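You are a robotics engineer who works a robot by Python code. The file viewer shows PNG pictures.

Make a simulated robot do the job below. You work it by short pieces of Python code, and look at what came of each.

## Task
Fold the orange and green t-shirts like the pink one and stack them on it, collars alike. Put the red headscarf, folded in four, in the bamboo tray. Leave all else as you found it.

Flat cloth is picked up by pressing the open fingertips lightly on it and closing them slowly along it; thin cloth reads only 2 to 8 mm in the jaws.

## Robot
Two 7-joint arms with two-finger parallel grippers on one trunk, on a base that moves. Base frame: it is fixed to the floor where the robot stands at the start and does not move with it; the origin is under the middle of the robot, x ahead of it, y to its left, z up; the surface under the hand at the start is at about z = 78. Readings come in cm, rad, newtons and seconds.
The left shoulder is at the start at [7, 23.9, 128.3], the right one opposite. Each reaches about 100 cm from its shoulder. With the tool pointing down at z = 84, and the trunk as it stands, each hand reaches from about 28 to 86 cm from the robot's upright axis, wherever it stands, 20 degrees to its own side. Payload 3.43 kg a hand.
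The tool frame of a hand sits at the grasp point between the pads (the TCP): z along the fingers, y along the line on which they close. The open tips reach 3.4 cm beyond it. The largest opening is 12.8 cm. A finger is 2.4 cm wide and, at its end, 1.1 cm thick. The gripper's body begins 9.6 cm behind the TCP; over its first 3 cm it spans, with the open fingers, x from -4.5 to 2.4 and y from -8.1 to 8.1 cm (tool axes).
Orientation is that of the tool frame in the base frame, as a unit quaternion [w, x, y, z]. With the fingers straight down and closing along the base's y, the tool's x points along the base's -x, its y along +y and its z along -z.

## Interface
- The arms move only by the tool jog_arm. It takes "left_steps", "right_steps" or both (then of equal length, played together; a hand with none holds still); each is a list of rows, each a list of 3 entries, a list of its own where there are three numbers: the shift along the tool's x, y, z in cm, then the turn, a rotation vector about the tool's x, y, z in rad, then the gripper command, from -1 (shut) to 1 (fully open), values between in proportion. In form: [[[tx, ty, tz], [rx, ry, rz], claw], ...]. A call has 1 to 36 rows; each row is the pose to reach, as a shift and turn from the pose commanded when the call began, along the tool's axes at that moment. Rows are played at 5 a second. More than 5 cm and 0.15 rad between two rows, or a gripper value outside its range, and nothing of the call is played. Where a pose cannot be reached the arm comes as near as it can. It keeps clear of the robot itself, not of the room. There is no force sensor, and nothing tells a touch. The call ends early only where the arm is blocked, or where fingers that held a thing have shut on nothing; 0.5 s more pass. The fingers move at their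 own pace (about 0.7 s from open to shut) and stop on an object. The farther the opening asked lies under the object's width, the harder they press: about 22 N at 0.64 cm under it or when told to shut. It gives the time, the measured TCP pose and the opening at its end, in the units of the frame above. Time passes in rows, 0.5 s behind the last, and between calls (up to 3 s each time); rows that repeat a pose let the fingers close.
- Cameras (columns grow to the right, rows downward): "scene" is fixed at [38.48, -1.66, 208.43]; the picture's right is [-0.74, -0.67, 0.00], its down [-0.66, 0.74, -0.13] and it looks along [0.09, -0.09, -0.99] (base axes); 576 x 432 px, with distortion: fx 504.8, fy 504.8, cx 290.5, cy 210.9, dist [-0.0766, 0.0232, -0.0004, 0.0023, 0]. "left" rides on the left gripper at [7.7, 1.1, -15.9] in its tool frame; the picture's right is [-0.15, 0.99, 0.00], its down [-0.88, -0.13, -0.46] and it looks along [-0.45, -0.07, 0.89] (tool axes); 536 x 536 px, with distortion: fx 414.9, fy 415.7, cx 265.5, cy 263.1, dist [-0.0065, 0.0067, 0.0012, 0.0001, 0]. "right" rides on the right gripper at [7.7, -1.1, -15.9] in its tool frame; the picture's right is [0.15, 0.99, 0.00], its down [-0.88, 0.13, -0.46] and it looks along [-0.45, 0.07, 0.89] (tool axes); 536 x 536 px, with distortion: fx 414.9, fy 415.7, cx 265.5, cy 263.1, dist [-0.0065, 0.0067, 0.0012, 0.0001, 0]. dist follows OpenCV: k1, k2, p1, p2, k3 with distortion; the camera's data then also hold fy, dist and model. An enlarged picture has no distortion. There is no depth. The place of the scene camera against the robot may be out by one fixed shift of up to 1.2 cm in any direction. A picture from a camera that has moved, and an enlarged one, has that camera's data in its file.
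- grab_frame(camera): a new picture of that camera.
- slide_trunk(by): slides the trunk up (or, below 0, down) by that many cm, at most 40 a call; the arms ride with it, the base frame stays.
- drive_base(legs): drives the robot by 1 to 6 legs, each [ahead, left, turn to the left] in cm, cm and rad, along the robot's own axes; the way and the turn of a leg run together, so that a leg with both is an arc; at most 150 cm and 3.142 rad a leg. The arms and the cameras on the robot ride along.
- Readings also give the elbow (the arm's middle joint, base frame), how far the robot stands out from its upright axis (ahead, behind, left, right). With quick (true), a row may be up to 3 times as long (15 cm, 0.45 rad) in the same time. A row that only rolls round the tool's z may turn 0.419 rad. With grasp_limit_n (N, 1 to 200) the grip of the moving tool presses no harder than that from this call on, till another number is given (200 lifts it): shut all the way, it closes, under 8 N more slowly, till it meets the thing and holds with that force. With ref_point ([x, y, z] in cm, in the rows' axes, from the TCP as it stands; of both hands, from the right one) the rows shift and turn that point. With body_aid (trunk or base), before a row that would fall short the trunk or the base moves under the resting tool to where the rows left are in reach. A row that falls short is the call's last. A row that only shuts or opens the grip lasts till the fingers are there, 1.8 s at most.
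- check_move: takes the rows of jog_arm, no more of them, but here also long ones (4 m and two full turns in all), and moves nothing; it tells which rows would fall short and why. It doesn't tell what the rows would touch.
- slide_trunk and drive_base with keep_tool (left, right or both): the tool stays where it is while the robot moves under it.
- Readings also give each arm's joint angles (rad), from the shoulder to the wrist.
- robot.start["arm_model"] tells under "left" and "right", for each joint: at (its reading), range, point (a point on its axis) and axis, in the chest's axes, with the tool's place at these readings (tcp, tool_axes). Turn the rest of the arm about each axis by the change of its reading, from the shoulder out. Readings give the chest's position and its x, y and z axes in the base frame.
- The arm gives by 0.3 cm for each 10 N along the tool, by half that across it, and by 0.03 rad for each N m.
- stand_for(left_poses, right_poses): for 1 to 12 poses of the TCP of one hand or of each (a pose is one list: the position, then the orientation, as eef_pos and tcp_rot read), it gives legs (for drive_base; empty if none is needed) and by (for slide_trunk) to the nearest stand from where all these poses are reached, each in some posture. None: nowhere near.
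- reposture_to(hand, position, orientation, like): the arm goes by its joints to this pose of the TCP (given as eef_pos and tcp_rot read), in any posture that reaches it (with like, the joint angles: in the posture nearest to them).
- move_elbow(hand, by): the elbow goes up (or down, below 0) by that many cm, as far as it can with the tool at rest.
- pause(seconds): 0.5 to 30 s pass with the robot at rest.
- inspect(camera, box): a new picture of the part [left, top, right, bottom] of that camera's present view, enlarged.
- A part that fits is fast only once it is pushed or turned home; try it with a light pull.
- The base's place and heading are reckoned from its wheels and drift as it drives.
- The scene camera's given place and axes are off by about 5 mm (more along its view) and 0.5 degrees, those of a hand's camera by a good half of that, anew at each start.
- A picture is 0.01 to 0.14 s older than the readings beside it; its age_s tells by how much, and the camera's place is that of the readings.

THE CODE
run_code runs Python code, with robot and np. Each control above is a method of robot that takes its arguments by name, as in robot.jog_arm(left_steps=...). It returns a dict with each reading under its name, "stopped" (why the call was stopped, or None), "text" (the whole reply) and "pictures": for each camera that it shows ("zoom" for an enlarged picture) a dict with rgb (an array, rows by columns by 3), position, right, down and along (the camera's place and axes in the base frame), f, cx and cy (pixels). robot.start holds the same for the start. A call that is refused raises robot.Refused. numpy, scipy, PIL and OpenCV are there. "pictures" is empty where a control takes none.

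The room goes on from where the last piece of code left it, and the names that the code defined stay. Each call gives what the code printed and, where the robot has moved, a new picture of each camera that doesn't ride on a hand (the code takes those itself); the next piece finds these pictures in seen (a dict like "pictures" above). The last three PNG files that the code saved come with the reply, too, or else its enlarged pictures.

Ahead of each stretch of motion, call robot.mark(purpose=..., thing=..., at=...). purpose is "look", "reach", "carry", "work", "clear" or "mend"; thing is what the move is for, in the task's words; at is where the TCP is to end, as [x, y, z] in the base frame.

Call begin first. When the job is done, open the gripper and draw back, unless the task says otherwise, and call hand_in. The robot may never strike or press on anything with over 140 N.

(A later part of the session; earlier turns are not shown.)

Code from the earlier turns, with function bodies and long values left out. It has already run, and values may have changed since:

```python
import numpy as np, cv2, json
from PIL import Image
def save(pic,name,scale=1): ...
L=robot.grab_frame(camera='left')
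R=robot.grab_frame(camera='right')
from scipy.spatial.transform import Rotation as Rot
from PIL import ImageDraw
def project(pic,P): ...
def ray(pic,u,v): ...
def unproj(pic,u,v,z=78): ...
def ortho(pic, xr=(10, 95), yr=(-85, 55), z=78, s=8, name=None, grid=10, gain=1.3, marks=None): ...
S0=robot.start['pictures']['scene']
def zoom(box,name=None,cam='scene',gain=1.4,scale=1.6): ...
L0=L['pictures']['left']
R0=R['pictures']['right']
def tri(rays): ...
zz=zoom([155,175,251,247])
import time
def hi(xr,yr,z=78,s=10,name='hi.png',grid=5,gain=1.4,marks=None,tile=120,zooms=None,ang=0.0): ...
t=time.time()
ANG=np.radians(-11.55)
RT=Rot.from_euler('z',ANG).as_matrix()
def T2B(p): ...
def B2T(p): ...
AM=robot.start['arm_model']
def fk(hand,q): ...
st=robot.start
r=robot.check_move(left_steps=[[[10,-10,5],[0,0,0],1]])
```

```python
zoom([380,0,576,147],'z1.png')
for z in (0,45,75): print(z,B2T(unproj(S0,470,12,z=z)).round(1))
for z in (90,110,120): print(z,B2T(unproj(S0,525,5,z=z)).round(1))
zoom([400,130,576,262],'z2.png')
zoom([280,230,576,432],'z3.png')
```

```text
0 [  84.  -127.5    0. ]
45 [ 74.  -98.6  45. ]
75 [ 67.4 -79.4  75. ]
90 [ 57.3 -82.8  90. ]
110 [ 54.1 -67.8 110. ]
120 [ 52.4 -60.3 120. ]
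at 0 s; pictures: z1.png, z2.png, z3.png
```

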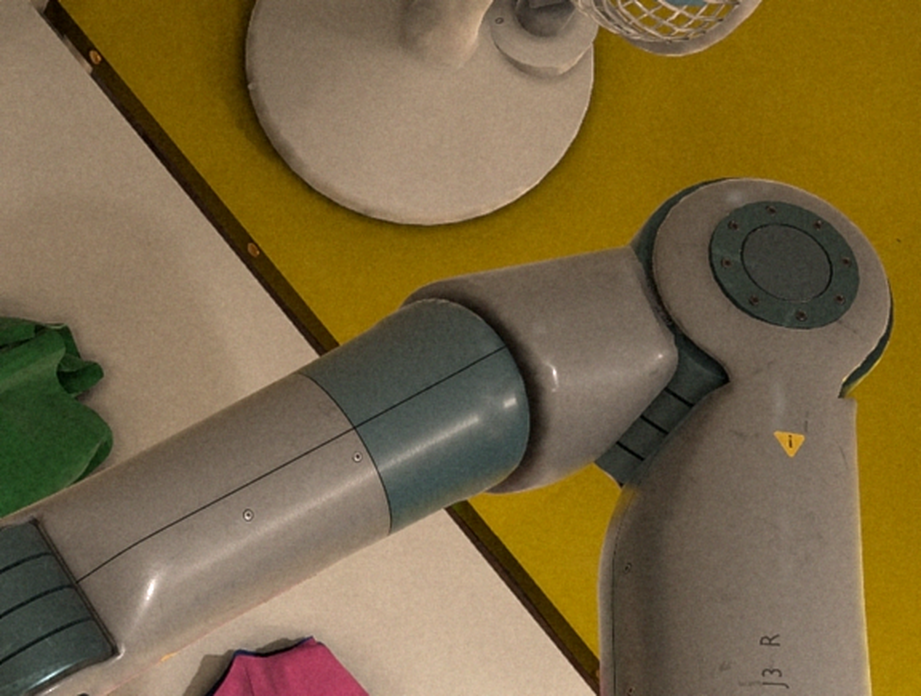

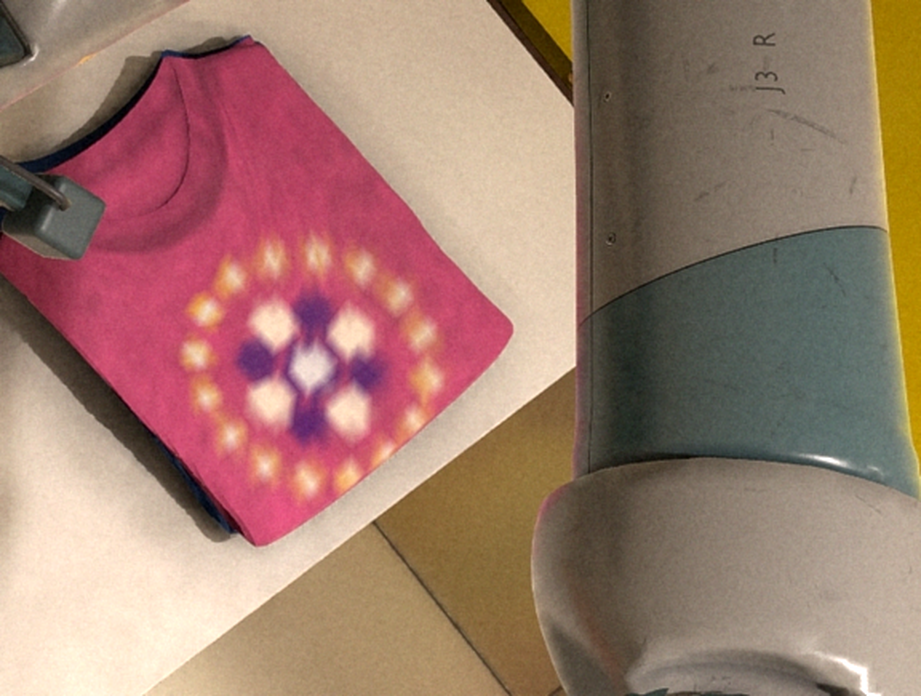

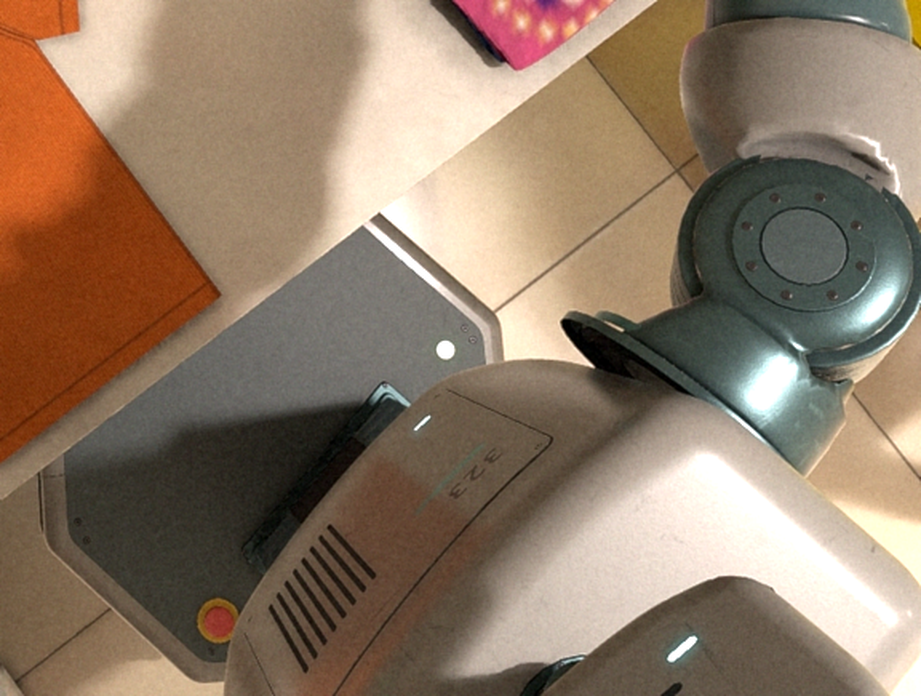

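```python
from scipy.spatial.transform import Slerp
from scipy.interpolate import PchipInterpolator
HANDS=('left','right')
ST=dict(robot.start)
def q2R(q): return Rot.from_quat([q[1],q[2],q[3],q[0]]).as_matrix()
def R2q(R):
    x,y,z,w=Rot.from_matrix(R).as_quat(); return [float(w),float(x),float(y),float(z)]
OFF=np.zeros(3); DANG=0.0     # true table frame = Rz(DANG)*reckoned table frame + OFF
def W2T(p): return Rot.from_euler('z',DANG).as_matrix()@B2T(p)+OFF
def T2W(p): return T2B(Rot.from_euler('z',-DANG).as_matrix()@(np.asarray(p,float)-OFF))
def RW2T(): return Rot.from_euler('z',DANG).as_matrix()@RT.T
TIP=3.4
Rdown=np.diag([-1.,1,-1])
def ori(yaw=0,lean_u=0,lean_v=0):
    """degrees; the hand (wrist) leans toward +u / +v"""
    w=np.radians(np.array([-lean_v,lean_u,0.]))
    return Rot.from_rotvec(w).as_matrix()@Rot.from_euler('z',yaw,degrees=True).as_matrix()@Rdown
CMD={};GRIP={'left':12.8,'right':12.8}
def sync(h=None):
    for k in ([h] if h else HANDS): CMD[k]=(np.array(ST[k+'_eef_pos'],float),q2R(ST[k+'_tcp_rot']))
sync()
def tip_cmd(h):
    p,R=CMD[h]; return W2T(p+TIP*R[:,2]), RW2T()@R
def tip_meas(h):
    p=np.array(ST[h+'_eef_pos']);R=q2R(ST[h+'_tcp_rot']); return W2T(p+TIP*R[:,2]), RW2T()@R
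def upd(r):
    for k,v in r.items():
        if k!='pictures': ST[k]=v
def report():
    print('t',ST['time_s'],'stopped',ST['stopped'],'base',ST['robot x, y, heading'],'chest z',ST['chest position'][2])
    for h in HANDS:
        pm,Rm=tip_meas(h);pc,Rc=tip_cmd(h)
        print(h,'tip',pm.round(2),'err',(pm-pc).round(2),'rot err',round(float(Rot.from_matrix(Rm@Rc.T).magnitude()),3),'open',ST[h+'_opening'],'elbow',W2T(ST[h+'_elbow']).round(1),'q',ST[h+'_joint angles'])
def path(h,keys,start=None):
    """keys: (n_rows, tip, R, opening) ; None keeps the value. smooth through the keys"""
    p0,R0_=tip_cmd(h) if start is None else start[:2]; g0=GRIP[h] if start is None else start[2]
    ts=[0];ps=[p0];Rs=[R0_];gs=[g0]
    for n,p,R,g in keys:
        ts.append(ts[-1]+n);ps.append(ps[-1] if p is None else np.array(p,float));Rs.append(Rs[-1] if R is None else R);gs.append(gs[-1] if g is None else g)
    t=np.arange(1,ts[-1]+1)
    P=PchipInterpolator(ts,np.array(ps))(t); Rr=Slerp(ts,Rot.from_matrix(np.array(Rs)))(t).as_matrix(); G=np.interp(t,ts,gs)
    return [(P[i],Rr[i],G[i]) for i in range(len(t))]
def rows_of(h,pl,cmd=None):
    p0,R0_=cmd or CMD[h]; rows=[]
    for p,R,g in pl:
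        Rw=RW2T().T@R; pw=T2W(p)-TIP*Rw[:,2]
        rows.append([[float(x) for x in R0_.T@(pw-p0)],[float(x) for x in Rot.from_matrix(R0_.T@Rw).as_rotvec()],float(np.clip(g/6.4-1,-1,1))])
    return rows
def steps(h,pl):
    p,R=tip_cmd(h); mx=0;mr=0; a=p-TIP*R[:,2]
    for q,Q,g in pl:
        b=q-TIP*Q[:,2]; mx=max(mx,np.linalg.norm(b-a)); mr=max(mr,Rot.from_matrix(R.T@Q).magnitude()); a,R=b,Q
    return round(float(mx),2),round(float(mr),3)
def play(left=None,right=None,quiet=False,**kw):
    pls={h:pl for h,pl in (('left',left),('right',right)) if pl}
    n=max(len(p) for p in pls.values())
    for h in pls: pls[h]=pls[h]+[pls[h][-1]]*(n-len(pls[h]))
    for i in range(0,n,36):
        args={h+'_steps':rows_of(h,pl[i:i+36]) for h,pl in pls.items()}
        r=robot.jog_arm(**args,**kw); upd(r)
        for h,pl in pls.items():
            p,R,g=pl[i:i+36][-1]; Rw=RW2T().T@R; CMD[h]=(T2W(p)-TIP*Rw[:,2],Rw); GRIP[h]=g
        if r['stopped']:
            print('STOPPED',r['text']); report(); sync(); return False
        extra=[k for k in r if k not in robot.start]
        if extra: print('extra',{k:r[k] for k in extra})
    if not quiet: report()
    return True
def check(left=None,right=None):
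    args={h+'_steps':rows_of(h,pl[::max(1,int(np.ceil(len(pl)/35)))]+[pl[-1]]) for h,pl in (('left',left),('right',right)) if pl}
    if len(args)==2:
        n=max(len(v) for v in args.values())
        for k in args: args[k]+= [args[k][-1]]*(n-len(args[k]))
    print(robot.check_move(**args)['text'],{h:steps(h,pl) for h,pl in (('left',left),('right',right)) if pl})
def tcpW(tip,R): return [round(float(x),1) for x in T2W(np.asarray(tip)-TIP*R[:,2])]
def mark(purpose,thing,tip,R=Rdown): robot.mark(purpose=purpose,thing=thing,at=tcpW(tip,R))
def chestT(base=None):
    if base is None: return W2T(ST['chest position']), RW2T()@np.array(ST['chest axes']).T
    u,v,hd,z=base; return np.array([u,v,z]),Rot.from_euler('z',hd,degrees=True).as_matrix()
def sim(h,pl,q=None,base=None,verbose=True):
    c,C=chestT(base); q=np.array(ST[h+'_joint angles'] if q is None else q,float); rg=np.array(AM[h]['range']); out=[]
    for p,R,g in pl:
        pt=C.T@(p-TIP*R[:,2]-c); Rt=C.T@R
        for it in range(25):
            pp,RR,pts,ax=fk(h,q); e=np.r_[(pt-pp)/30,Rot.from_matrix(Rt@RR.T).as_rotvec()]
            if np.linalg.norm(e)<1e-3: break
            J=np.vstack([np.cross(ax,pp-pts).T/30,ax.T]); w=np.ones(7)
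            for _ in range(3):
                dq=w*( (J*w).T@np.linalg.solve((J*w)@(J*w).T+1e-3*np.eye(6),e)); dq*=min(1,.15/np.abs(dq).max())
                bad=((q+dq>rg[:,1])|(q+dq<rg[:,0]))&(w>0)
                if not bad.any(): break
                w[bad]=0
            q=np.clip(q+dq,rg[:,0],rg[:,1])
        out.append((q.copy(),C@pts[3]+c,np.linalg.norm(e),C@pts[5]+c))
    if verbose:
        E=np.array([o[1] for o in out]);W=np.array([o[3] for o in out])
        print(h,'elbow end',E[-1].round(0),'v range',E[:,1].min().round(0),E[:,1].max().round(0),'zmin',E[:,2].min().round(0),'wrist v max',W[:,1].max().round(0),'maxerr',round(max(o[2] for o in out),3),'q',q.round(2))
    return q
ZT=78.0
for base in [(-9,-12,11.7,128.2),(-7,-16,20,128.2),(-8,-14,15,120)]:
    print(base); c,C=chestT(base); c0,C0=chestT()
    for h,pts in (('left',[((54,-8,78),ori()),((54,21,80),ori(0,0,35)),((54,38,78),ori()),((54,9,80),ori(0,0,-35)),((24,21,79),ori()),((65,21,81),ori())]),('right',[((24,0,78),ori()),((24,12,80),ori(0,0,35)),((24,31,78),ori()),((24,19,80),ori(0,0,-35)),((24,9,79),ori()),((65,9,81),ori())])):
        p,R=tip_cmd(h); s=(c+C@C0.T@(p-c0),C@C0.T@R,4); q=None
        for p,R in pts:
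            pl=path(h,[(12,p,R,4)],start=s); q=sim(h,pl,q,base); s=pl[-1]
```

```text
(-9, -12, 11.7, 128.2)
left elbow end [ 27.  12. 102.] v range 12.0 25.0 zmin 102.0 wrist v max 13.0 maxerr 0.0 q [ 0.86 -0.12 -0.94  1.09  0.61 -1.73  0.68]
left elbow end [ 20.  33. 102.] v range 15.0 33.0 zmin 100.0 wrist v max 36.0 maxerr 0.0 q [ 0.81  0.37 -0.48  0.97  1.2  -1.66 -0.  ]
left elbow end [ 20.  37. 106.] v range 33.0 37.0 zmin 103.0 wrist v max 38.0 maxerr 0.001 q [ 0.9   0.48 -0.72  1.    0.82 -1.61  0.04]
left elbow end [ 28.  15. 104.] v range 15.0 36.0 zmin 103.0 wrist v max 34.0 maxerr 0.0 q [ 0.92 -0.05 -1.14  1.05  0.32 -1.99  0.64]
left elbow end [  3.  47. 105.] v range 20.0 47.0 zmin 102.0 wrist v max 21.0 maxerr 0.0 q [ 0.58  0.9  -1.07  2.26  0.92 -1.66  0.97]
left elbow end [ 32.  23. 114.] v range 23.0 46.0 zmin 104.0 wrist v max 21.0 maxerr 0.001 q [ 1.19  0.11 -1.08  0.51  1.   -1.45  0.14]
right elbow end [ 34. -32. 100.] v range -62.0 -32.0 zmin 100.0 wrist v max -0.0 maxerr 0.0 q [ 0.84  0.18 -1.53  2.03 -2.27  1.79 -1.18]
right elbow end [ 31. -10. 107.] v range -29.0 -10.0 zmin 100.0 wrist v max 23.0 maxerr 0.121 q [ 1.01 -0.35 -1.67  1.23 -1.93  2.   -1.27]
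right elbow end [ 32. -10. 109.] v range -10.0 -10.0 zmin 105.0 wrist v max 24.0 maxerr 0.285 q [ 0.95 -0.35 -1.55  1.17 -2.17  1.56 -1.31]
right elbow end [ 33. -29.  99.] v range -29.0 -9.0 zmin 99.0 wrist v max 24.0 maxerr 0.211 q [ 0.81  0.11 -1.55  1.89 -2.52  1.16 -1.2 ]
right elbow end [ 36. -23. 104.] v range -28.0 -23.0 zmin 99.0 wrist v max 9.0 maxerr 0.0 q [ 0.96 -0.02 -1.61  1.8  -2.16  1.69 -1.14]
right elbow end [ 36. -10. 117.] v range -25.0 -10.0 zmin 105.0 wrist v max 9.0 maxerr 0.058 q [ 1.26 -0.26 -1.4   0.29 -1.9   1.34 -2.38]
(-7, -16, 20, 128.2)
left elbow end [ 25.  10. 103.] v range 10.0 26.0 zmin 103.0 wrist v max 18.0 maxerr 0.0 q [ 0.86 -0.19 -1.    1.07  0.62 -1.72  0.61]
left elbow end [ 21.  29. 105.] v range 12.0 29.0 zmin 101.0 wrist v max 36.0 maxerr 0.0 q [ 0.93  0.24 -0.56  0.74  1.18 -1.66 -0.15]
left elbow end [ 21.  32. 108.] v range 29.0 32.0 zmin 106.0 wrist v max 38.0 maxerr 0.001 q [ 1.01  0.33 -0.8   0.78  0.82 -1.54 -0.1 ]
left elbow end [ 26.  13. 104.] v range 13.0 32.0 zmin 104.0 wrist v max 34.0 maxerr 0.0 q [ 0.94 -0.12 -1.21  1.02  0.32 -1.94  0.59]
left elbow end [ -2.  43. 103.] v range 16.0 43.0 zmin 101.0 wrist v max 21.0 maxerr 0.001 q [ 0.56  0.81 -0.99  2.19  0.92 -1.73  0.77]
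left elbow end [ 32.  14. 118.] v range 14.0 42.0 zmin 102.0 wrist v max 21.0 maxerr 0.033 q [ 1.25 -0.1  -1.03  0.2   0.94 -1.36 -0.07]
right elbow end [ 38. -30.  99.] v range -59.0 -30.0 zmin 99.0 wrist v max -0.0 maxerr 0.0 q [ 0.82  0.19 -1.51  2.04 -2.28  1.8  -1.05]
right elbow end [ 32.  -7. 108.] v range -28.0 -7.0 zmin 100.0 wrist v max 25.0 maxerr 0.059 q [ 1.02 -0.38 -1.65  1.1  -1.89  2.   -1.23]
right elbow end [ 31.  -7. 107.] v range -8.0 -7.0 zmin 106.0 wrist v max 26.0 maxerr 0.204 q [ 1.06 -0.38 -1.62  1.05 -2.05  1.45 -1.24]
right elbow end [ 37. -27.  99.] v range -27.0 -7.0 zmin 99.0 wrist v max 26.0 maxerr 0.125 q [ 0.8   0.12 -1.53  1.9  -2.6   1.19 -1.07]
right elbow end [ 39. -21. 103.] v range -27.0 -21.0 zmin 99.0 wrist v max 9.0 maxerr 0.0 q [ 0.94  0.   -1.57  1.8  -2.18  1.71 -1.03]
right elbow end [ 42. -15. 115.] v range -25.0 -15.0 zmin 104.0 wrist v max 9.0 maxerr 0.001 q [ 1.24 -0.11 -1.37  0.45 -1.92  1.38 -2.23]
(-8, -14, 15, 120)
left elbow end [28. 12. 97.] v range 12.0 25.0 zmin 97.0 wrist v max 14.0 maxerr 0.0 q [ 0.93 -0.13 -0.92  1.23  0.67 -1.9   0.72]
left elbow end [21. 32. 97.] v range 14.0 32.0 zmin 94.0 wrist v max 36.0 maxerr 0.0 q [ 0.88  0.35 -0.44  1.06  1.2  -1.81  0.09]
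left elbow end [ 20.  37. 101.] v range 33.0 37.0 zmin 97.0 wrist v max 38.0 maxerr 0.001 q [ 0.99  0.47 -0.7   1.07  0.83 -1.76  0.03]
left elbow end [ 32.  19. 105.] v range 19.0 36.0 zmin 98.0 wrist v max 34.0 maxerr 0.0 q [ 1.2   0.01 -1.48  1.21  0.81 -2.    0.85]
left elbow end [  5.  49. 104.] v range 22.0 49.0 zmin 102.0 wrist v max 21.0 maxerr 0.0 q [ 0.91  0.96 -1.24  2.36  1.15 -1.66  1.05]
left elbow end [ 31.  25. 110.] v range 25.0 48.0 zmin 104.0 wrist v max 21.0 maxerr 0.0 q [ 1.31  0.15 -1.25  0.65  1.19 -1.54  0.21]
right elbow end [ 39. -29.  96.] v range -61.0 -29.0 zmin 96.0 wrist v max -0.0 maxerr 0.0 q [ 0.96  0.14 -1.46  2.14 -2.09  1.89 -0.99]
right elbow end [ 35.  -9. 106.] v range -27.0 -9.0 zmin 96.0 wrist v max 23.0 maxerr 0.117 q [ 1.21 -0.35 -1.67  1.32 -1.66  2.   -1.13]
right elbow end [ 34.  -9. 105.] v range -9.0 -9.0 zmin 102.0 wrist v max 24.0 maxerr 0.295 q [ 1.28 -0.35 -1.7   1.3  -1.82  1.38 -1.15]
right elbow end [ 42. -25. 103.] v range -25.0 -8.0 zmin 103.0 wrist v max 24.0 maxerr 0.19 q [ 1.17  0.07 -1.73  2.01 -2.41  1.11 -0.81]
right elbow end [ 43. -19. 110.] v range -24.0 -19.0 zmin 104.0 wrist v max 9.0 maxerr 0.0 q [ 1.35 -0.07 -1.77  1.9  -1.84  1.47 -0.88]
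right elbow end [ 42. -15. 113.] v range -24.0 -15.0 zmin 111.0 wrist v max 9.0 maxerr 0.001 q [ 1.41 -0.16 -1.64  0.46 -1.59  1.41 -2.25]
at 0 s; pictures: none, as the robot has not moved
```

```python
def vcheck(base,L=None,R=None):
    c,C=chestT(base); c0,C0=chestT(); args={}
    for h,pts in (('left',L),('right',R)):
        if pts:
            pl=[(c0+C0@C.T@(np.array(p,float)-c),C0@C.T@Q,4) for p,Q in pts]
            args[h+'_steps']=rows_of(h,pl)
    return robot.check_move(**args)['text']
Lp=[((54,-8,85),ori()),((54,-8,78),ori()),((54,6,90),ori(0,0,15)),((54,21,80),ori(0,0,30)),((54,38,85),ori()),((54,38,78),ori()),((54,24,90),ori(0,0,-15)),((54,9,80),ori(0,0,-30))]
Rp=[((24,0,85),ori()),((24,0,78),ori()),((24,6,83),ori(0,0,15)),((24,12,80),ori(0,0,30)),((24,31,85),ori()),((24,31,78),ori()),((24,24,83),ori(0,0,-15)),((24,19,80),ori(0,0,-30))]
for base in [(-9,-12,11.7,128.2),(-9,-12,25,128.2),(-12,-6,20,128.2),(-12,-6,20,138)]:
    print(base,vcheck(base,Lp,Rp),'\n')
```

```text
(-9, -12, 11.7, 128.2) right hand would fall short: row 4, 5, 6, 7 (row 4: the arm would meet the robot's body; short by 1.3 cm and 0.052 rad; another posture of the arm reaches the last pose; with body_aid the robot looks for a place from which the rows are in reach) 

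(-9, -12, 25, 128.2) every row is in reach 

(-12, -6, 20, 128.2) left hand would fall short: row 1, 2, 8 (row 1: the arm would meet the robot's body; short by 1.7 cm and 0.017 rad; the last pose is in reach with the trunk moved by -5.0 cm; with body_aid the robot looks for a place from which the rows are in reach) 

(-12, -6, 20, 138) left hand would fall short: row 1, 2, 3, 4, 6, 8 (row 1: the arm would meet the robot's body; short by 5.2 cm and 0.035 rad; the last pose is in reach with the trunk moved by -15.0 cm; with body_aid the robot looks for a place from which the rows are in reach)
at 0 s; pictures: scene
```

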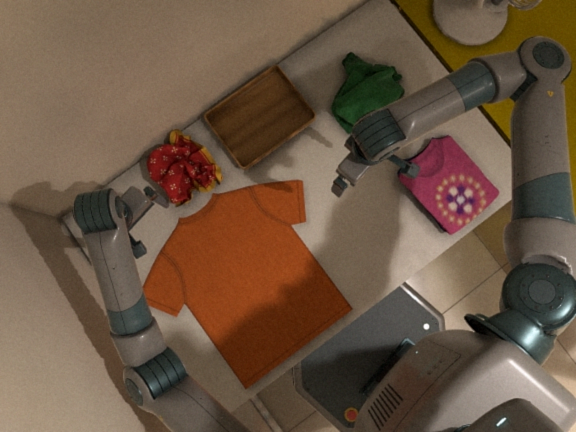

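```python
def baseT():
    x,y,hd=ST['robot x, y, heading']; p=W2T([x,y,0]); return p[0],p[1],np.degrees(hd-ANG+DANG)
def leg_to(u,v,hd):
    u0,v0,h0=baseT(); th=np.radians(hd-h0); a=np.radians(h0)
    d=np.array([[np.cos(a),np.sin(a)],[-np.sin(a),np.cos(a)]])@np.array([u-u0,v-v0])
    if abs(th)>1e-4:
        V=np.array([[np.sin(th),-(1-np.cos(th))],[1-np.cos(th),np.sin(th)]])/th; d=np.linalg.solve(V,d)
    return [float(d[0]),float(d[1]),float(th)]
def drive(u,v,hd,**kw):
    r=robot.drive_base(legs=[leg_to(u,v,hd)],**kw); upd(r); sync(); report(); print('baseT',np.round(baseT(),1))
    if r['stopped']: print(r['text'])
print(baseT(),leg_to(-9,-12,25))
mark('reach','orange t-shirt',(54,-8,78))
drive(-9,-12,25)
```

```text
(np.float64(0.2567373210847576), np.float64(0.04226047754370619), np.float64(11.721887338539247)) [-12.607016358312361, -8.532389093349298, 0.23174678439323732]
t 2.1 stopped None base [-12.18, -10.24, 0.225] chest z 128.22
left tip [49.77 28.91 93.85] err [0. 0. 0.] rot err 0.0 open 12.8 elbow [ 18.4  34.  108.7] q [1.035, 0.195, -0.707, 1.299, 0.777, -2.018, 0.672]
right tip [ 41.9  -20.07  97.12] err [0. 0. 0.] rot err 0.0 open 12.8 elbow [ 42.  -53.6 119.2] q [1.14, 1.038, -1.168, 2.346, -1.709, 1.737, -1.888]
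baseT [ -9.9 -12.5  24.4]
at 2 s; pictures: scene
```

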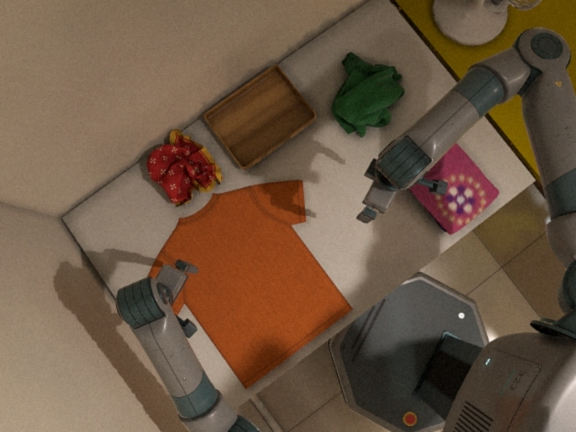

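```python
def picT(p,scene=False):
    """camera data in the (true) table frame"""
    q=dict(p)
    if scene: M=RT.T; q['position']=M@p['position']+SOFF
    else: M=RW2T(); q['position']=W2T(p['position'])
    for k in('right','down','along'): q[k]=M@p[k]
    return q
SOFF=np.zeros(3)
def grab(cam): return picT(robot.grab_frame(camera=cam)['pictures'][cam],cam=='scene')
def hiT(ur,vr,**kw):
    kw.setdefault('z',ZT); return hi(ur,vr,ang=ANG,**kw)
L1=grab('left');R1=grab('right')
ortho(L1,xr=(15,75),yr=(-5,55),s=14,name='o1.png',grid=5)
ortho(R1,xr=(15,75),yr=(-50,10),s=14,name='o2.png',grid=5)
hiT((15,90),(-65,50),s=10,tile=200)
```

```text
at 2 s; pictures: o1.png, o2.png, hi.png
```

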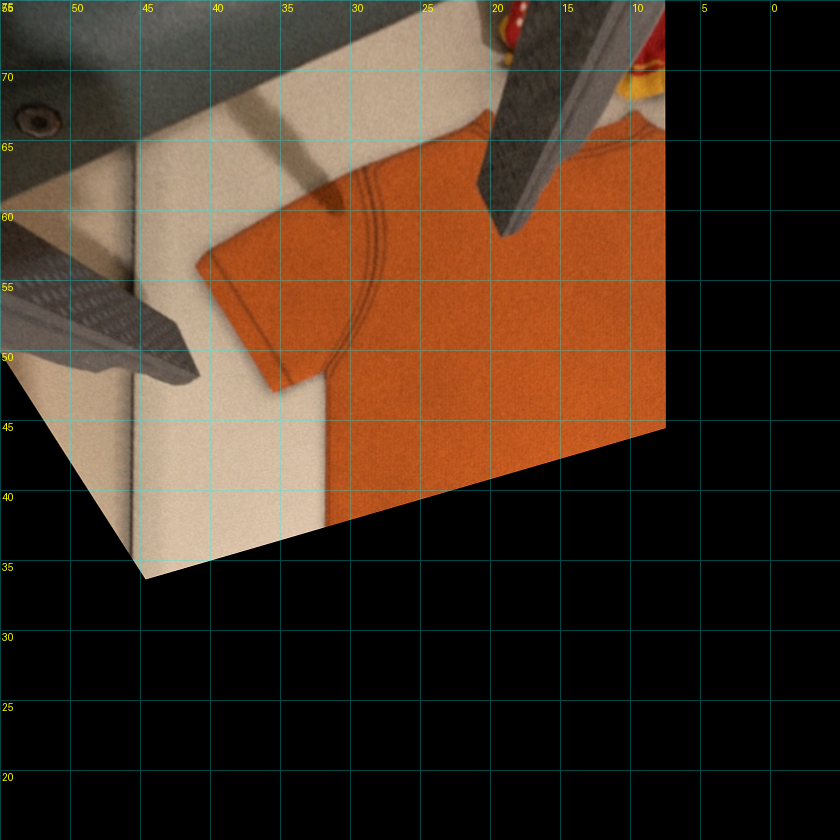

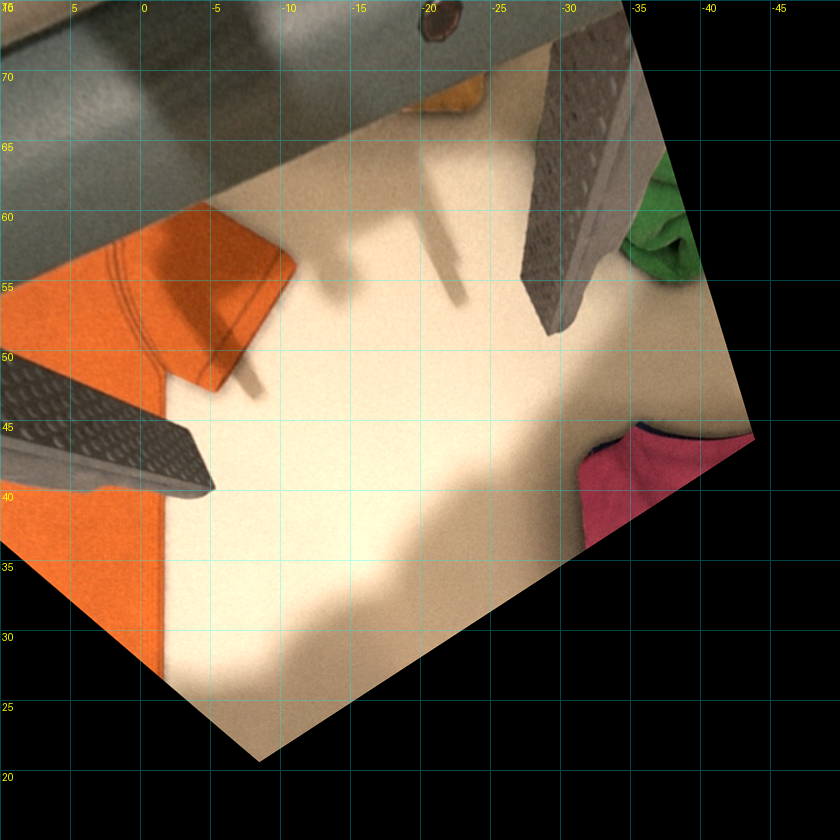

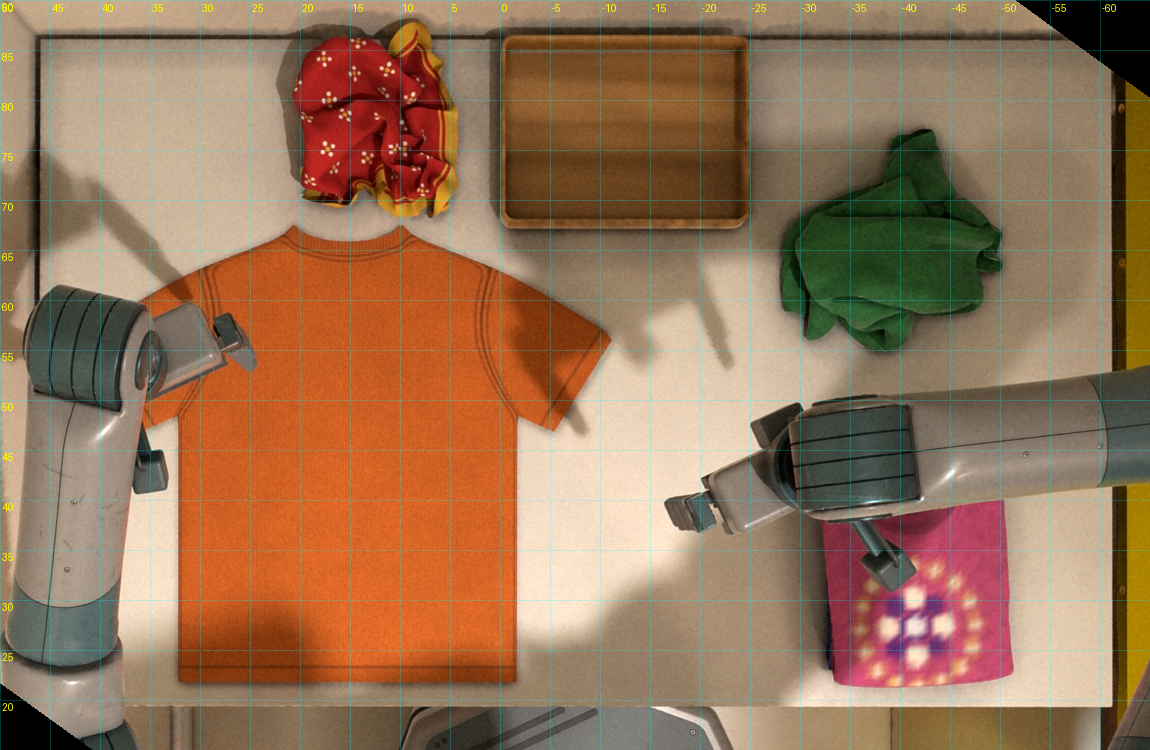

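```python
def segd(a,b,c,d):
    s=np.linspace(0,1,12)[:,None]; A=a+(b-a)*s;B=c+(d-c)*s
    return np.linalg.norm(A[:,None]-B[None],axis=2).min()
def caps(h,q,base=None):
    c,C=chestT(base); p,R,pts,ax=fk(h,q); P=pts@C.T+c; p=C@p+c; R=C@R
    return [(P[1],P[3],7.),(P[3],P[5],6.),(P[5],p-10*R[:,2],6.),(p-11*R[:,2]-6*R[:,1],p-11*R[:,2]+6*R[:,1],3.),(p-10*R[:,2],p+2*R[:,2],2.),(p-16*R[:,2]+7.7*R[:,0],p-17*R[:,2]+7.7*R[:,0],2.5)]
def armgap(ql,qr,base=None):
    return min(segd(a,b,c,d)-r1-r2 for a,b,r1 in caps('left',ql,base) for c,d,r2 in caps('right',qr,base))
def sim2(Lp,Rp,base=None,ql=None,qr=None):
    n=max(len(Lp or []),len(Rp or [])); ql=np.array(ST['left_joint angles'] if ql is None else ql);qr=np.array(ST['right_joint angles'] if qr is None else qr)
    g=[];ev=[];er=[]
    sim('left',Lp,ql,base) if Lp else None; sim('right',Rp,qr,base) if Rp else None
    for i in range(n):
        if Lp and i<len(Lp): ql=sim('left',[Lp[i]],ql,base,False)
        if Rp and i<len(Rp): qr=sim('right',[Rp[i]],qr,base,False)
        g.append(armgap(ql,qr,base))
    print('min arm gap',round(min(g),1),'at row',int(np.argmin(g)))
    return ql,qr
Lp=path('left',[(14,(23.3,0.7,83),ori(),3.8)]);Rp=path('right',[(14,(55.3,-7.8,83),ori(),4)])
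ql,qr=sim2(Lp,Rp);check(Lp,Rp)
L2=path('left',[(4,(23.3,2.6,78),ori(),0),(6,(23.3,6,82),ori(0,0,15),0),(6,(23.3,10,79),ori(0,0,30),0)],start=Lp[-1])
R2=path('right',[(4,(55.3,-5.8,78),ori(),0),(6,(55.3,6,89),ori(0,0,15),0),(6,(55.3,18,79),ori(0,0,30),0)],start=Rp[-1])
sim2(L2,R2,ql=ql,qr=qr);check(Lp+L2,Rp+R2)
```

```text
left elbow end [11. 30. 98.] v range 30.0 36.0 zmin 98.0 wrist v max 27.0 maxerr 0.0 q [ 0.75  0.2  -1.32  2.16  0.88 -2.01  1.26]
right elbow end [ 45. -40. 111.] v range -53.0 -40.0 zmin 111.0 wrist v max -8.0 maxerr 0.0 q [ 1.04  0.67 -1.26  1.66 -1.98  1.57 -1.79]
min arm gap 13.0 at row 7
every row is in reach {'left': (2.87, 0.031), 'right': (1.64, 0.031)}
left elbow end [-4. 43. 99.] v range 30.0 43.0 zmin 97.0 wrist v max 24.0 maxerr 0.001 q [ 0.58  0.65 -1.04  2.04  1.23 -1.4   0.68]
right elbow end [ 31.   2. 115.] v range -40.0 2.0 zmin 109.0 wrist v max 27.0 maxerr 0.177 q [ 1.22 -0.33 -1.56  0.27 -2.06  1.68 -2.07]
min arm gap 10.8 at row 15
right hand would fall short: row 29, 30, 31 (row 29: the arm is stretched; short by 3.2 cm and 0.035 rad; no clear posture reaches the last pose from here; it does with the base 7.1 cm ahead and 7.1 to the left and the trunk moved by -30.0; with body_aid the robot looks for a place from which the rows are in reach) {'left': (2.87, 0.044), 'right': (3.84, 0.044)}
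at 2 s; pictures: scene
```

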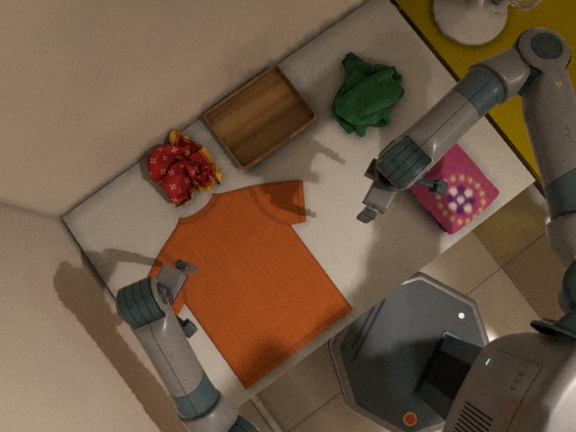

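```python
Lp=path('left',[(7,(39,9,89),ori(12),8),(8,(23.3,0.7,82.5),ori(),3.8)]);Rp=path('right',[(5,(46,-18,94),ori(15),10),(10,(55.3,-7.8,82.5),ori(),4)])
ql,qr=sim2(Lp,Rp);print(steps('left',Lp),steps('right',Rp))
mark('reach','orange t-shirt',(55.3,-7.8,82.5))
play(Lp,Rp)
L2=grab('left');R2=grab('right')
save(L2,'l.png',1.5);save(R2,'r.png',1.5)
```

```text
left elbow end [11. 30. 97.] v range 29.0 34.0 zmin 97.0 wrist v max 25.0 maxerr 0.0 q [ 0.74  0.2  -1.32  2.15  0.86 -2.01  1.25]
right elbow end [ 45. -40. 111.] v range -53.0 -40.0 zmin 111.0 wrist v max -8.0 maxerr 0.001 q [ 1.04  0.67 -1.26  1.65 -1.98  1.56 -1.79]
min arm gap 9.1 at row 7
(3.93, 0.032) (2.25, 0.034)
extra {"left joints allow a turn about the tool's z of": [5.061, -1.745], "right joints allow a turn about the tool's z of": [5.061, -1.222]}
t 6.5 stopped None base [-12.18, -10.23, 0.225] chest z 128.2
left tip [23.23  0.69 82.61] err [-0.07 -0.01  0.11] rot err 0.006 open 3.81 elbow [ 16.2  33.5 105.2] q [0.997, 0.23, -1.583, 2.171, 1.016, -1.758, 1.464]
right tip [55.11 -7.78 82.65] err [-0.19  0.02  0.15] rot err 0.004 open 4.0 elbow [ 45.  -40.2 111.2] q [1.038, 0.677, -1.262, 1.679, -1.981, 1.571, -1.778]
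at 7 s; pictures: scene, l.png, r.png
```

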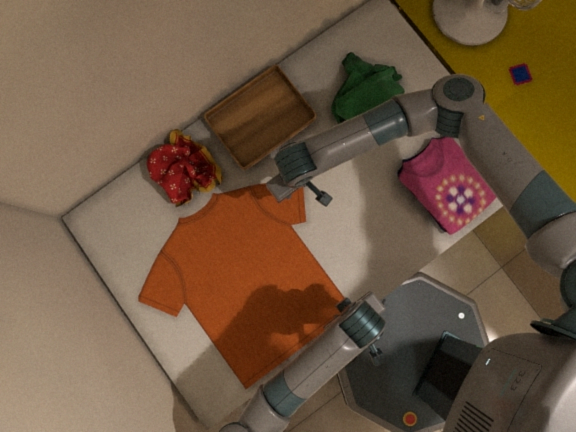

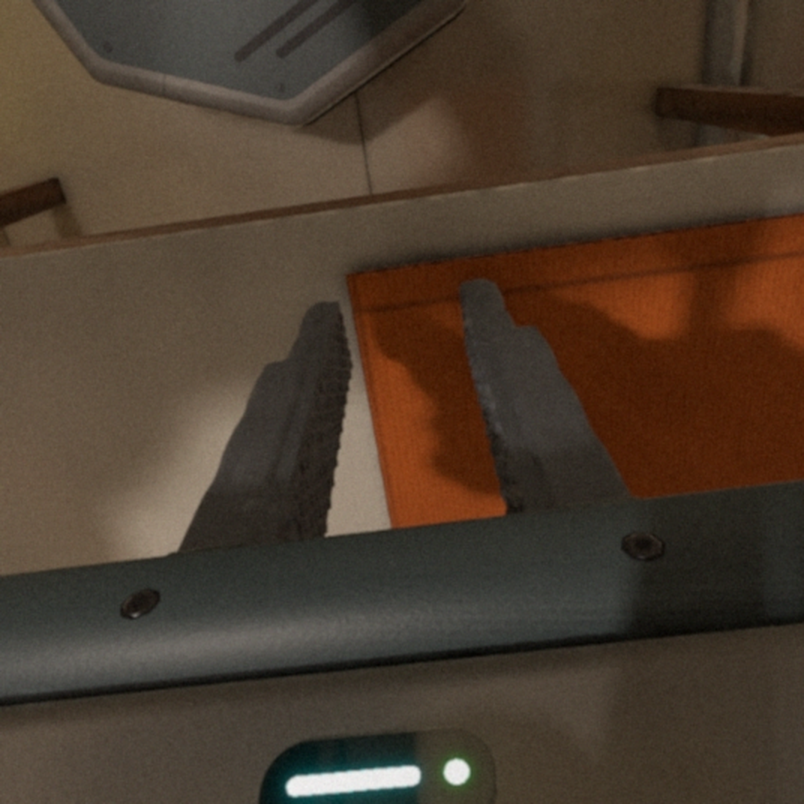

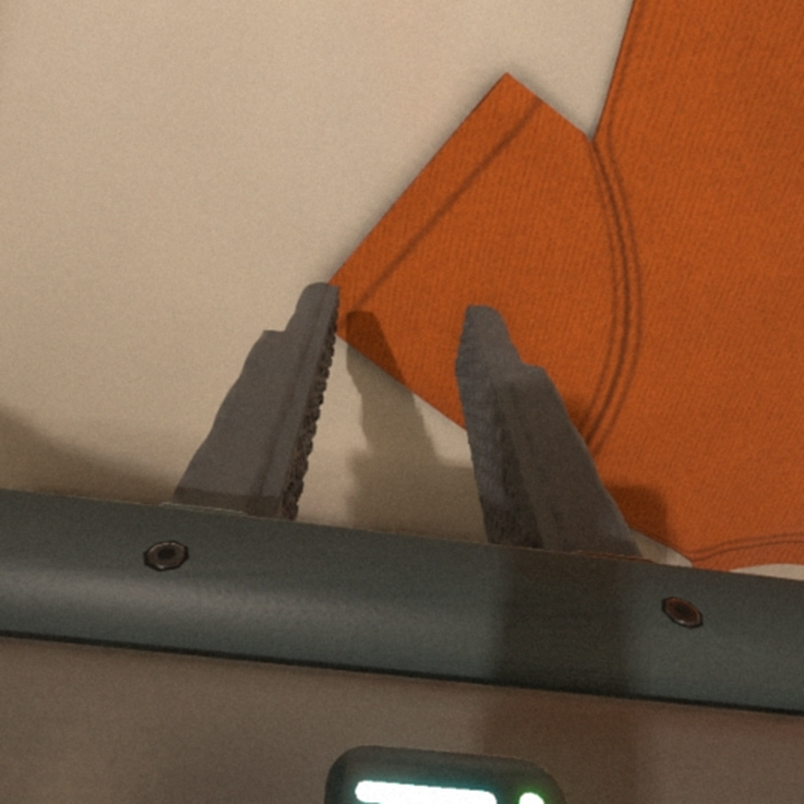

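```python
def orangeness(im):
    f=im.astype(float); return (f[...,0]-f[...,2])/(f.sum(-1)+30)
def corner(pic,u,v,w=6):
    g=(np.clip(cv2.GaussianBlur(orangeness(pic['rgb']),(0,0),0.7),0,1)*255).astype(np.float32)
    c=cv2.cornerSubPix(g,np.array([[[u,v]]],np.float32),(w,w),(-1,-1),(3,50,0.001))[0,0]; return float(c[0]),float(c[1])
for P in [(46.9,-5.4,78),(48.4,-1.7,78)]:
    rs=[]
    for pic in (R1,R2):
        u,v=project(pic,P); c=corner(pic,u,v,7); rs.append((pic['position'],ray(pic,*c))); print(np.round([u,v],1),np.round(c,1),unproj(pic,*c).round(2))
    print(tri(rs))
c=corner(L2,347/1.5,275/1.5);print(c,unproj(L2,*c),unproj(L2,*c,z=77.5))
for h,pic in(('left',L2),('right',R2)):
    p,R=tip_meas(h);o=ST[h+'_opening']/2
    print(h,[ (project(pic,p+R[:,1]*s*o+R[:,0]*x)*1.5).round(0) for s in(-1,1) for x in (1.2,0,-1.2)])
ortho(L2,xr=(15,35),yr=(-10,10),s=35,name='o1.png',grid=1)
ortho(R2,xr=(43,63),yr=(-15,5),s=35,name='o2.png',grid=1)
hiT((15,50),(-58,-25),s=24,tile=110,z=80)
```

```text
[356.9 267.2] [356.4 267.4] [46.93 -5.43 78.  ]
[335.9  53.7] [337.3  48.1] [46.64 -5.38 78.  ]
(array([46.73968177, -5.52496618, 78.38088957]), [0.12, 0.12])
[374.9 294.1] [373.2 293.7] [48.46 -1.89 78.  ]
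[396.6  95.8] [393.7  94.3] [48.35 -1.88 78.  ]
(array([48.37355154, -1.96579563, 78.18652318]), [0.04, 0.04])
(230.2684326171875, 183.23818969726562) [22.1490109  -1.22694761 78.        ] [22.28781726 -1.29074023 77.5       ]
left [array([334., 312.]), array([341., 345.]), array([348., 377.]), array([450., 295.]), array([454., 330.]), array([458., 363.])]
right [array([345., 298.]), array([341., 332.]), array([337., 365.]), array([466., 315.]), array([459., 349.]), array([453., 380.])]
at 7 s; pictures: o1.png, o2.png, hi.png
```

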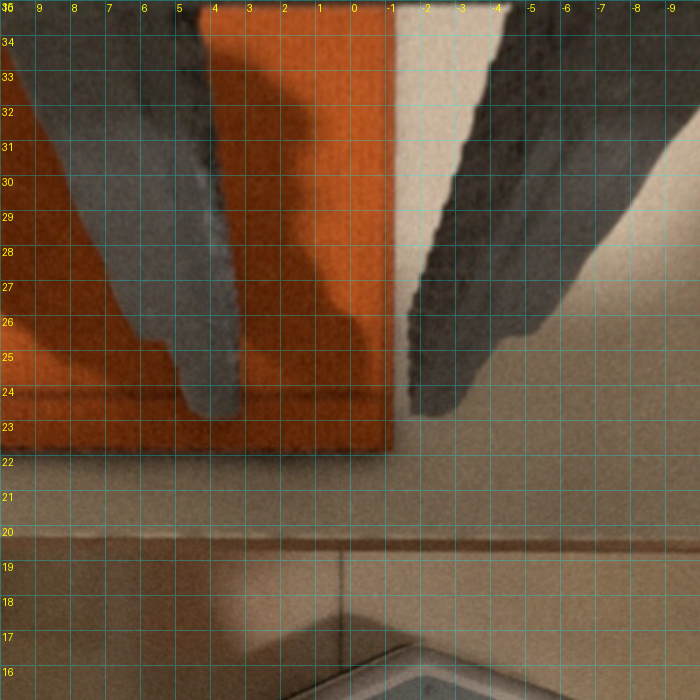

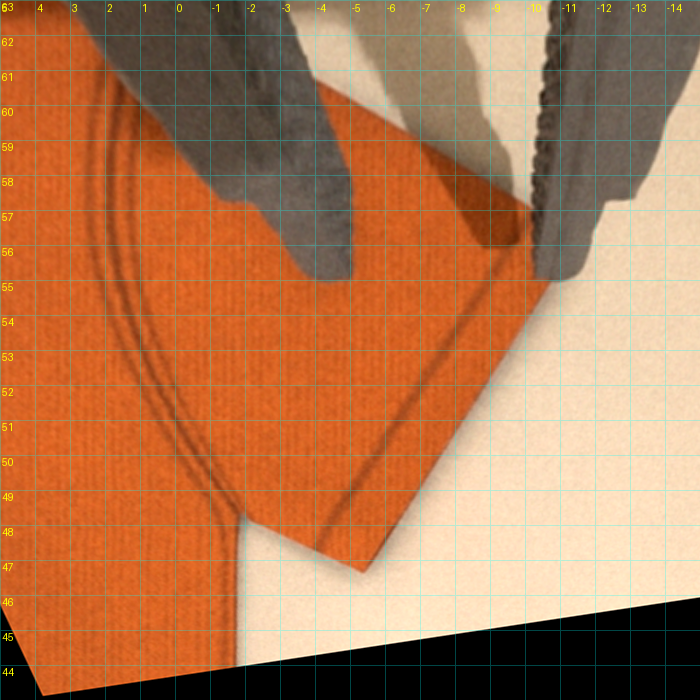

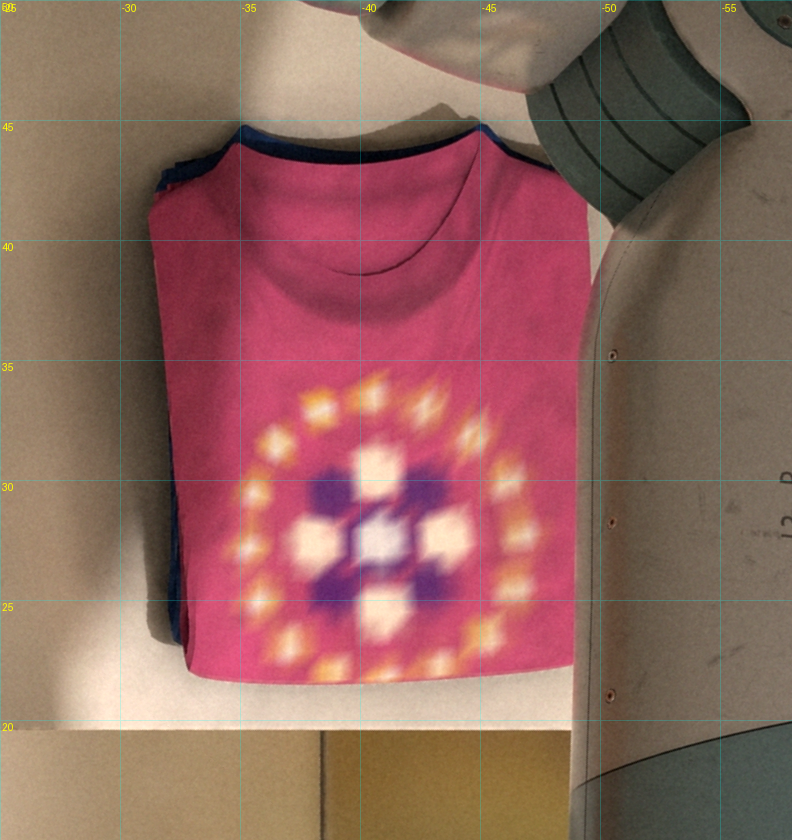

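```python
for h in HANDS: AM[h]['range0']=AM[h].get('range0',AM[h]['range']); AM[h]['range']=(np.array(AM[h]['range0'])+[0.2,-0.2]).tolist()
def swivel(h,q,ztarget,base=None):
    c,C=chestT(base); q=np.array(q,float); rg=np.array(AM[h]['range']); p0,R0_,_,_=fk(h,q); ev=[]
    for i in range(400):
        pp,RR,pts,ax=fk(h,q); E=C@pts[3]+c; ev.append(E)
        if abs(E[2]-ztarget)<0.3: break
        J=np.vstack([np.cross(ax,pp-pts).T/30,ax.T]); n=np.linalg.svd(J)[2][-1]
        dz=(C@(fk(h,q+1e-3*n)[2][3]-pts[3]))[2]; n*=np.sign(dz*(ztarget-E[2]))
        e=np.r_[(p0-pp)/30,Rot.from_matrix(R0_@RR.T).as_rotvec()]
        q2=q+0.015*n+np.linalg.pinv(J)@e
        if ((q2<rg[:,0])|(q2>rg[:,1])).any(): break
        q=q2
    ev=np.array(ev); print(h,'swivel to',ev[-1].round(0),'max v',ev[:,1].max().round(1),q.round(2)); return q
def fold_path(h,vf,u,v0,lean,n=14,zt=78.3,zend=1.0,hk=0.85,start=None,lu=0,yaw=0):
    """half ellipse about the fold line v=vf, from v0 to its mirror"""
    r=v0-vf; out=[]
    for i in range(1,n+1):
        s=i/n; s=0.5*s+0.5*(3*s*s-2*s**3); a=np.pi*s
        out.append((np.array([u,vf+r*np.cos(a),zt+abs(r)*hk*np.sin(a)+zend*s]),ori(yaw,lu,lean*s),0))
    return out
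u0,v0,h0=baseT()
for zc in (120,):
    base=(u0,v0,h0,zc)
    ql=swivel('left',ST['left_joint angles'],135)
    ql=sim('left',[tip_cmd('left')+(4,)]*3,ql,base); qr=sim('right',[tip_cmd('right')+(4,)]*3,None,base)
    Lf=fold_path('left',6.2,23.3,2.6,20);Rf=fold_path('right',6.2,55.3,-5.8,10)
    ql,qr=sim2(Lf,Rf,base,ql,qr)
    La=path('left',[(6,(30,18,88),ori(),4),(10,(55.3,38,82),ori(),4)],start=Lf[-1]);Ra=path('right',[(6,(50,10,90),ori(),4),(6,(28,8,88),ori(),4),(6,(23.3,30,82),ori(),4)],start=Rf[-1])
    ql,qr=sim2(La,Ra,base,ql,qr)
    Lf=fold_path('left',24.5,55.3,36.5,-20);Rf=fold_path('right',24.5,23.3,28.1,-20)
    ql,qr=sim2(Lf,Rf,base,ql,qr)
    La=path('left',[(10,(25,22,84),ori(),4)],start=Lf[-1]);Ra=path('right',[(10,(25,9,84),ori(),4)],start=Rf[-1])
    ql,qr=sim2(La,Ra,base,ql,qr)
    La=path('left',[(10,(45,22,97),ori(),4),(10,(64,22,81),ori(),4)],start=La[-1]);Ra=path('right',[(10,(45,9,97),ori(),4),(10,(64,9,81),ori(),4)],start=Ra[-1])
    ql,qr=sim2(La,Ra,base,ql,qr)
```

```text
left swivel to [ 28.  24. 134.] max v 34.2 [ 1.76 -0.11 -2.36  2.17  1.21 -0.8   1.93]
left elbow end [ 25.  24. 134.] v range 24.0 24.0 zmin 134.0 wrist v max 1.0 maxerr 0.0 q [ 1.95 -0.06 -2.28  2.23  1.45 -0.77  1.78]
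right elbow end [ 46. -40. 107.] v range -40.0 -40.0 zmin 107.0 wrist v max -8.0 maxerr 0.0 q [ 1.14  0.67 -1.22  1.7  -1.89  1.69 -1.77]
left elbow end [ 15.  44. 126.] v range 26.0 44.0 zmin 126.0 wrist v max 19.0 maxerr 0.001 q [ 1.78  0.46 -2.36  2.21  1.42 -0.57  1.25]
right elbow end [ 40.  -7. 110.] v range -38.0 -7.0 zmin 105.0 wrist v max 23.0 maxerr 0.0 q [ 1.31 -0.13 -1.41  0.63 -1.94  1.64 -1.97]
min arm gap 14.7 at row 13
left elbow end [ 23.  34. 119.] v range 34.0 43.0 zmin 119.0 wrist v max 38.0 maxerr 0.001 q [ 1.58  0.16 -2.18  0.64  2.09 -1.23 -0.04]
right elbow end [ 37.  -6. 106.] v range -24.0 -6.0 zmin 106.0 wrist v max 26.0 maxerr 0.197 q [ 1.33 -0.16 -1.6   1.42 -1.8   1.53 -1.02]
min arm gap -1.5 at row 8
left elbow end [ 28.  19. 118.] v range 19.0 33.0 zmin 118.0 wrist v max 36.0 maxerr 0.0 q [ 1.55 -0.2  -2.12  0.93  1.62 -1.36  0.72]
right elbow end [ 43. -16. 105.] v range -16.0 -5.0 zmin 104.0 wrist v max 26.0 maxerr 0.136 q [ 1.21  0.1  -1.65  1.95 -2.17  1.34 -0.84]
min arm gap 1.8 at row 0
left elbow end [  9.  48. 127.] v range 23.0 48.0 zmin 120.0 wrist v max 22.0 maxerr 0.0 q [ 1.8   0.62 -2.16  2.21  1.46 -1.1   1.13]
right elbow end [ 46. -18. 111.] v range -18.0 -16.0 zmin 106.0 wrist v max 11.0 maxerr 0.001 q [ 1.35  0.17 -1.62  2.06 -1.8   1.6  -0.82]
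min arm gap -5.0 at row 9
left elbow end [ 28.  20. 114.] v range 20.0 47.0 zmin 114.0 wrist v max 22.0 maxerr 0.075 q [ 1.45 -0.18 -1.92  0.29  1.85 -1.32  0.03]
right elbow end [ 46. -20. 112.] v range -25.0 -19.0 zmin 112.0 wrist v max 9.0 maxerr 0.0 q [ 1.38  0.21 -1.53  0.9  -1.71  1.46 -2.03]
min arm gap -5.0 at row 16
at 7 s; pictures: none, as the robot has not moved
```

```python
_A={}
for h in HANDS:
    a=np.array(AM[h]['axis']);a/=np.linalg.norm(a,axis=1)[:,None]
    K=np.array([[[0,-x[2],x[1]],[x[2],0,-x[0]],[-x[1],x[0],0]] for x in a])
    _A[h]=(np.array(AM[h]['point']),a,K,K@K,np.array(AM[h]['at']),np.array(AM[h]['tcp']),np.array(AM[h]['tool_axes']).T)
    AM[h]['range']=(np.array(AM[h]['range0'])+[0.24,-0.24]).tolist()
I3=np.eye(3)
def fk(hand,q):
    P,a,K,K2,at,tcp,TA=_A[hand]; d=np.asarray(q)-at
    Rs=I3+np.sin(d)[:,None,None]*K+(1-np.cos(d))[:,None,None]*K2
    R=I3;t=np.zeros(3);pts=np.empty((7,3));ax=np.empty((7,3))
    for i in range(7):
        pts[i]=R@P[i]+t;ax[i]=R@a[i];R=R@Rs[i];t=pts[i]-R@P[i]
    return R@tcp+t,R@TA,pts,ax
def logR(R):
    w=np.array([R[2,1]-R[1,2],R[0,2]-R[2,0],R[1,0]-R[0,1]])/2; s=np.linalg.norm(w); c=(np.trace(R)-1)/2
    return w if s<1e-6 else w/s*np.arctan2(s,c)
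def ikstep(h,q,pt,Rt,iters=25):
    rg=np.array(AM[h]['range'])
    for it in range(iters):
        pp,RR,pts,ax=fk(h,q); e=np.r_[(pt-pp)/30,logR(Rt@RR.T)]
        if e@e<9e-6: break
        J=np.vstack([np.cross(ax,pp-pts).T/30,ax.T]); w=np.ones(7)
        for _ in range(3):
            Jw=J*w; dq=Jw.T@np.linalg.solve(Jw@Jw.T+1e-3*np.eye(6),e); dq*=min(1,.2/(np.abs(dq).max()+1e-9))
            bad=((q+dq>rg[:,1])|(q+dq<rg[:,0]))&(w>0)
            if not bad.any(): break
            w[bad]=0
        q=np.clip(q+dq,rg[:,0],rg[:,1])
    return q,float(np.linalg.norm(e))
def evalp(Lp,Rp,base,ql,qr):
    c,C=chestT(base); ql=np.array(ql,float);qr=np.array(qr,float); ev=-99;err=0;gap=99;q4=9;rv=99
    for i in range(max(len(Lp),len(Rp))):
        p,R,_=Lp[min(i,len(Lp)-1)]; ql,e1=ikstep('left',ql,C.T@(p-TIP*R[:,2]-c),C.T@R)
        p,R,_=Rp[min(i,len(Rp)-1)]; qr,e2=ikstep('right',qr,C.T@(p-TIP*R[:,2]-c),C.T@R)
        err=max(err,e1,e2); q4=min(q4,ql[3],qr[3])
        ev=max(ev,(C@fk('left',ql)[2][3]+c)[1]); gap=min(gap,armgap(ql,qr,base))
    return dict(ev=round(float(ev),1),err=round(err,3),gap=round(float(gap),1),q4=round(float(q4),2)),ql,qr
import itertools
t=time.time();res=[]
Lf=[tip_cmd('left')+(4,)]+fold_path('left',6.2,23.3,2.6,10,n=4)+[(np.array([23.3,14,81]),ori(0,0,10),3)]
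Rf=[tip_cmd('right')+(4,)]+fold_path('right',6.2,55.3,-5.8,10,n=4)+[(np.array([55.3,22,81]),ori(0,0,10),3)]
for b in itertools.product((-10,-5,0),(-12.5,-17,-22),(15,24.4,35),(122,128,135)):
    m,ql,qr=evalp(Lf,Rf,b,ST['left_joint angles'],ST['right_joint angles']); res.append((b,m))
for b,m in sorted(res,key=lambda x:x[1]['ev']):
    if m['err']<0.01: print(b,m)
print(time.time()-t)
```

```text
(-10, -17, 35, 122) {'ev': 42.2, 'err': 0.007, 'gap': 11.1, 'q4': 0.35}
(-5, -17, 35, 128) {'ev': 42.8, 'err': 0.002, 'gap': 15.1, 'q4': 0.58}
(0, -17, 35, 135) {'ev': 43.1, 'err': 0.001, 'gap': 15.8, 'q4': 0.62}
(-10, -12.5, 35, 128) {'ev': 43.7, 'err': 0.002, 'gap': 13.7, 'q4': 0.64}
(-5, -17, 35, 122) {'ev': 44.0, 'err': 0.002, 'gap': 15.8, 'q4': 0.73}
(-5, -12.5, 35, 135) {'ev': 44.3, 'err': 0.003, 'gap': 15.7, 'q4': 0.71}
(-10, -12.5, 35, 122) {'ev': 45.0, 'err': 0.003, 'gap': 15.2, 'q4': 0.78}
(-5, -12.5, 35, 128) {'ev': 45.5, 'err': 0.0, 'gap': 15.8, 'q4': 0.9}
(0, -12.5, 35, 135) {'ev': 45.8, 'err': 0.001, 'gap': 15.8, 'q4': 0.93}
(-5, -12.5, 35, 122) {'ev': 46.8, 'err': 0.001, 'gap': 15.8, 'q4': 1.01}
1.8531761169433594
at 7 s; pictures: none, as the robot has not moved
```

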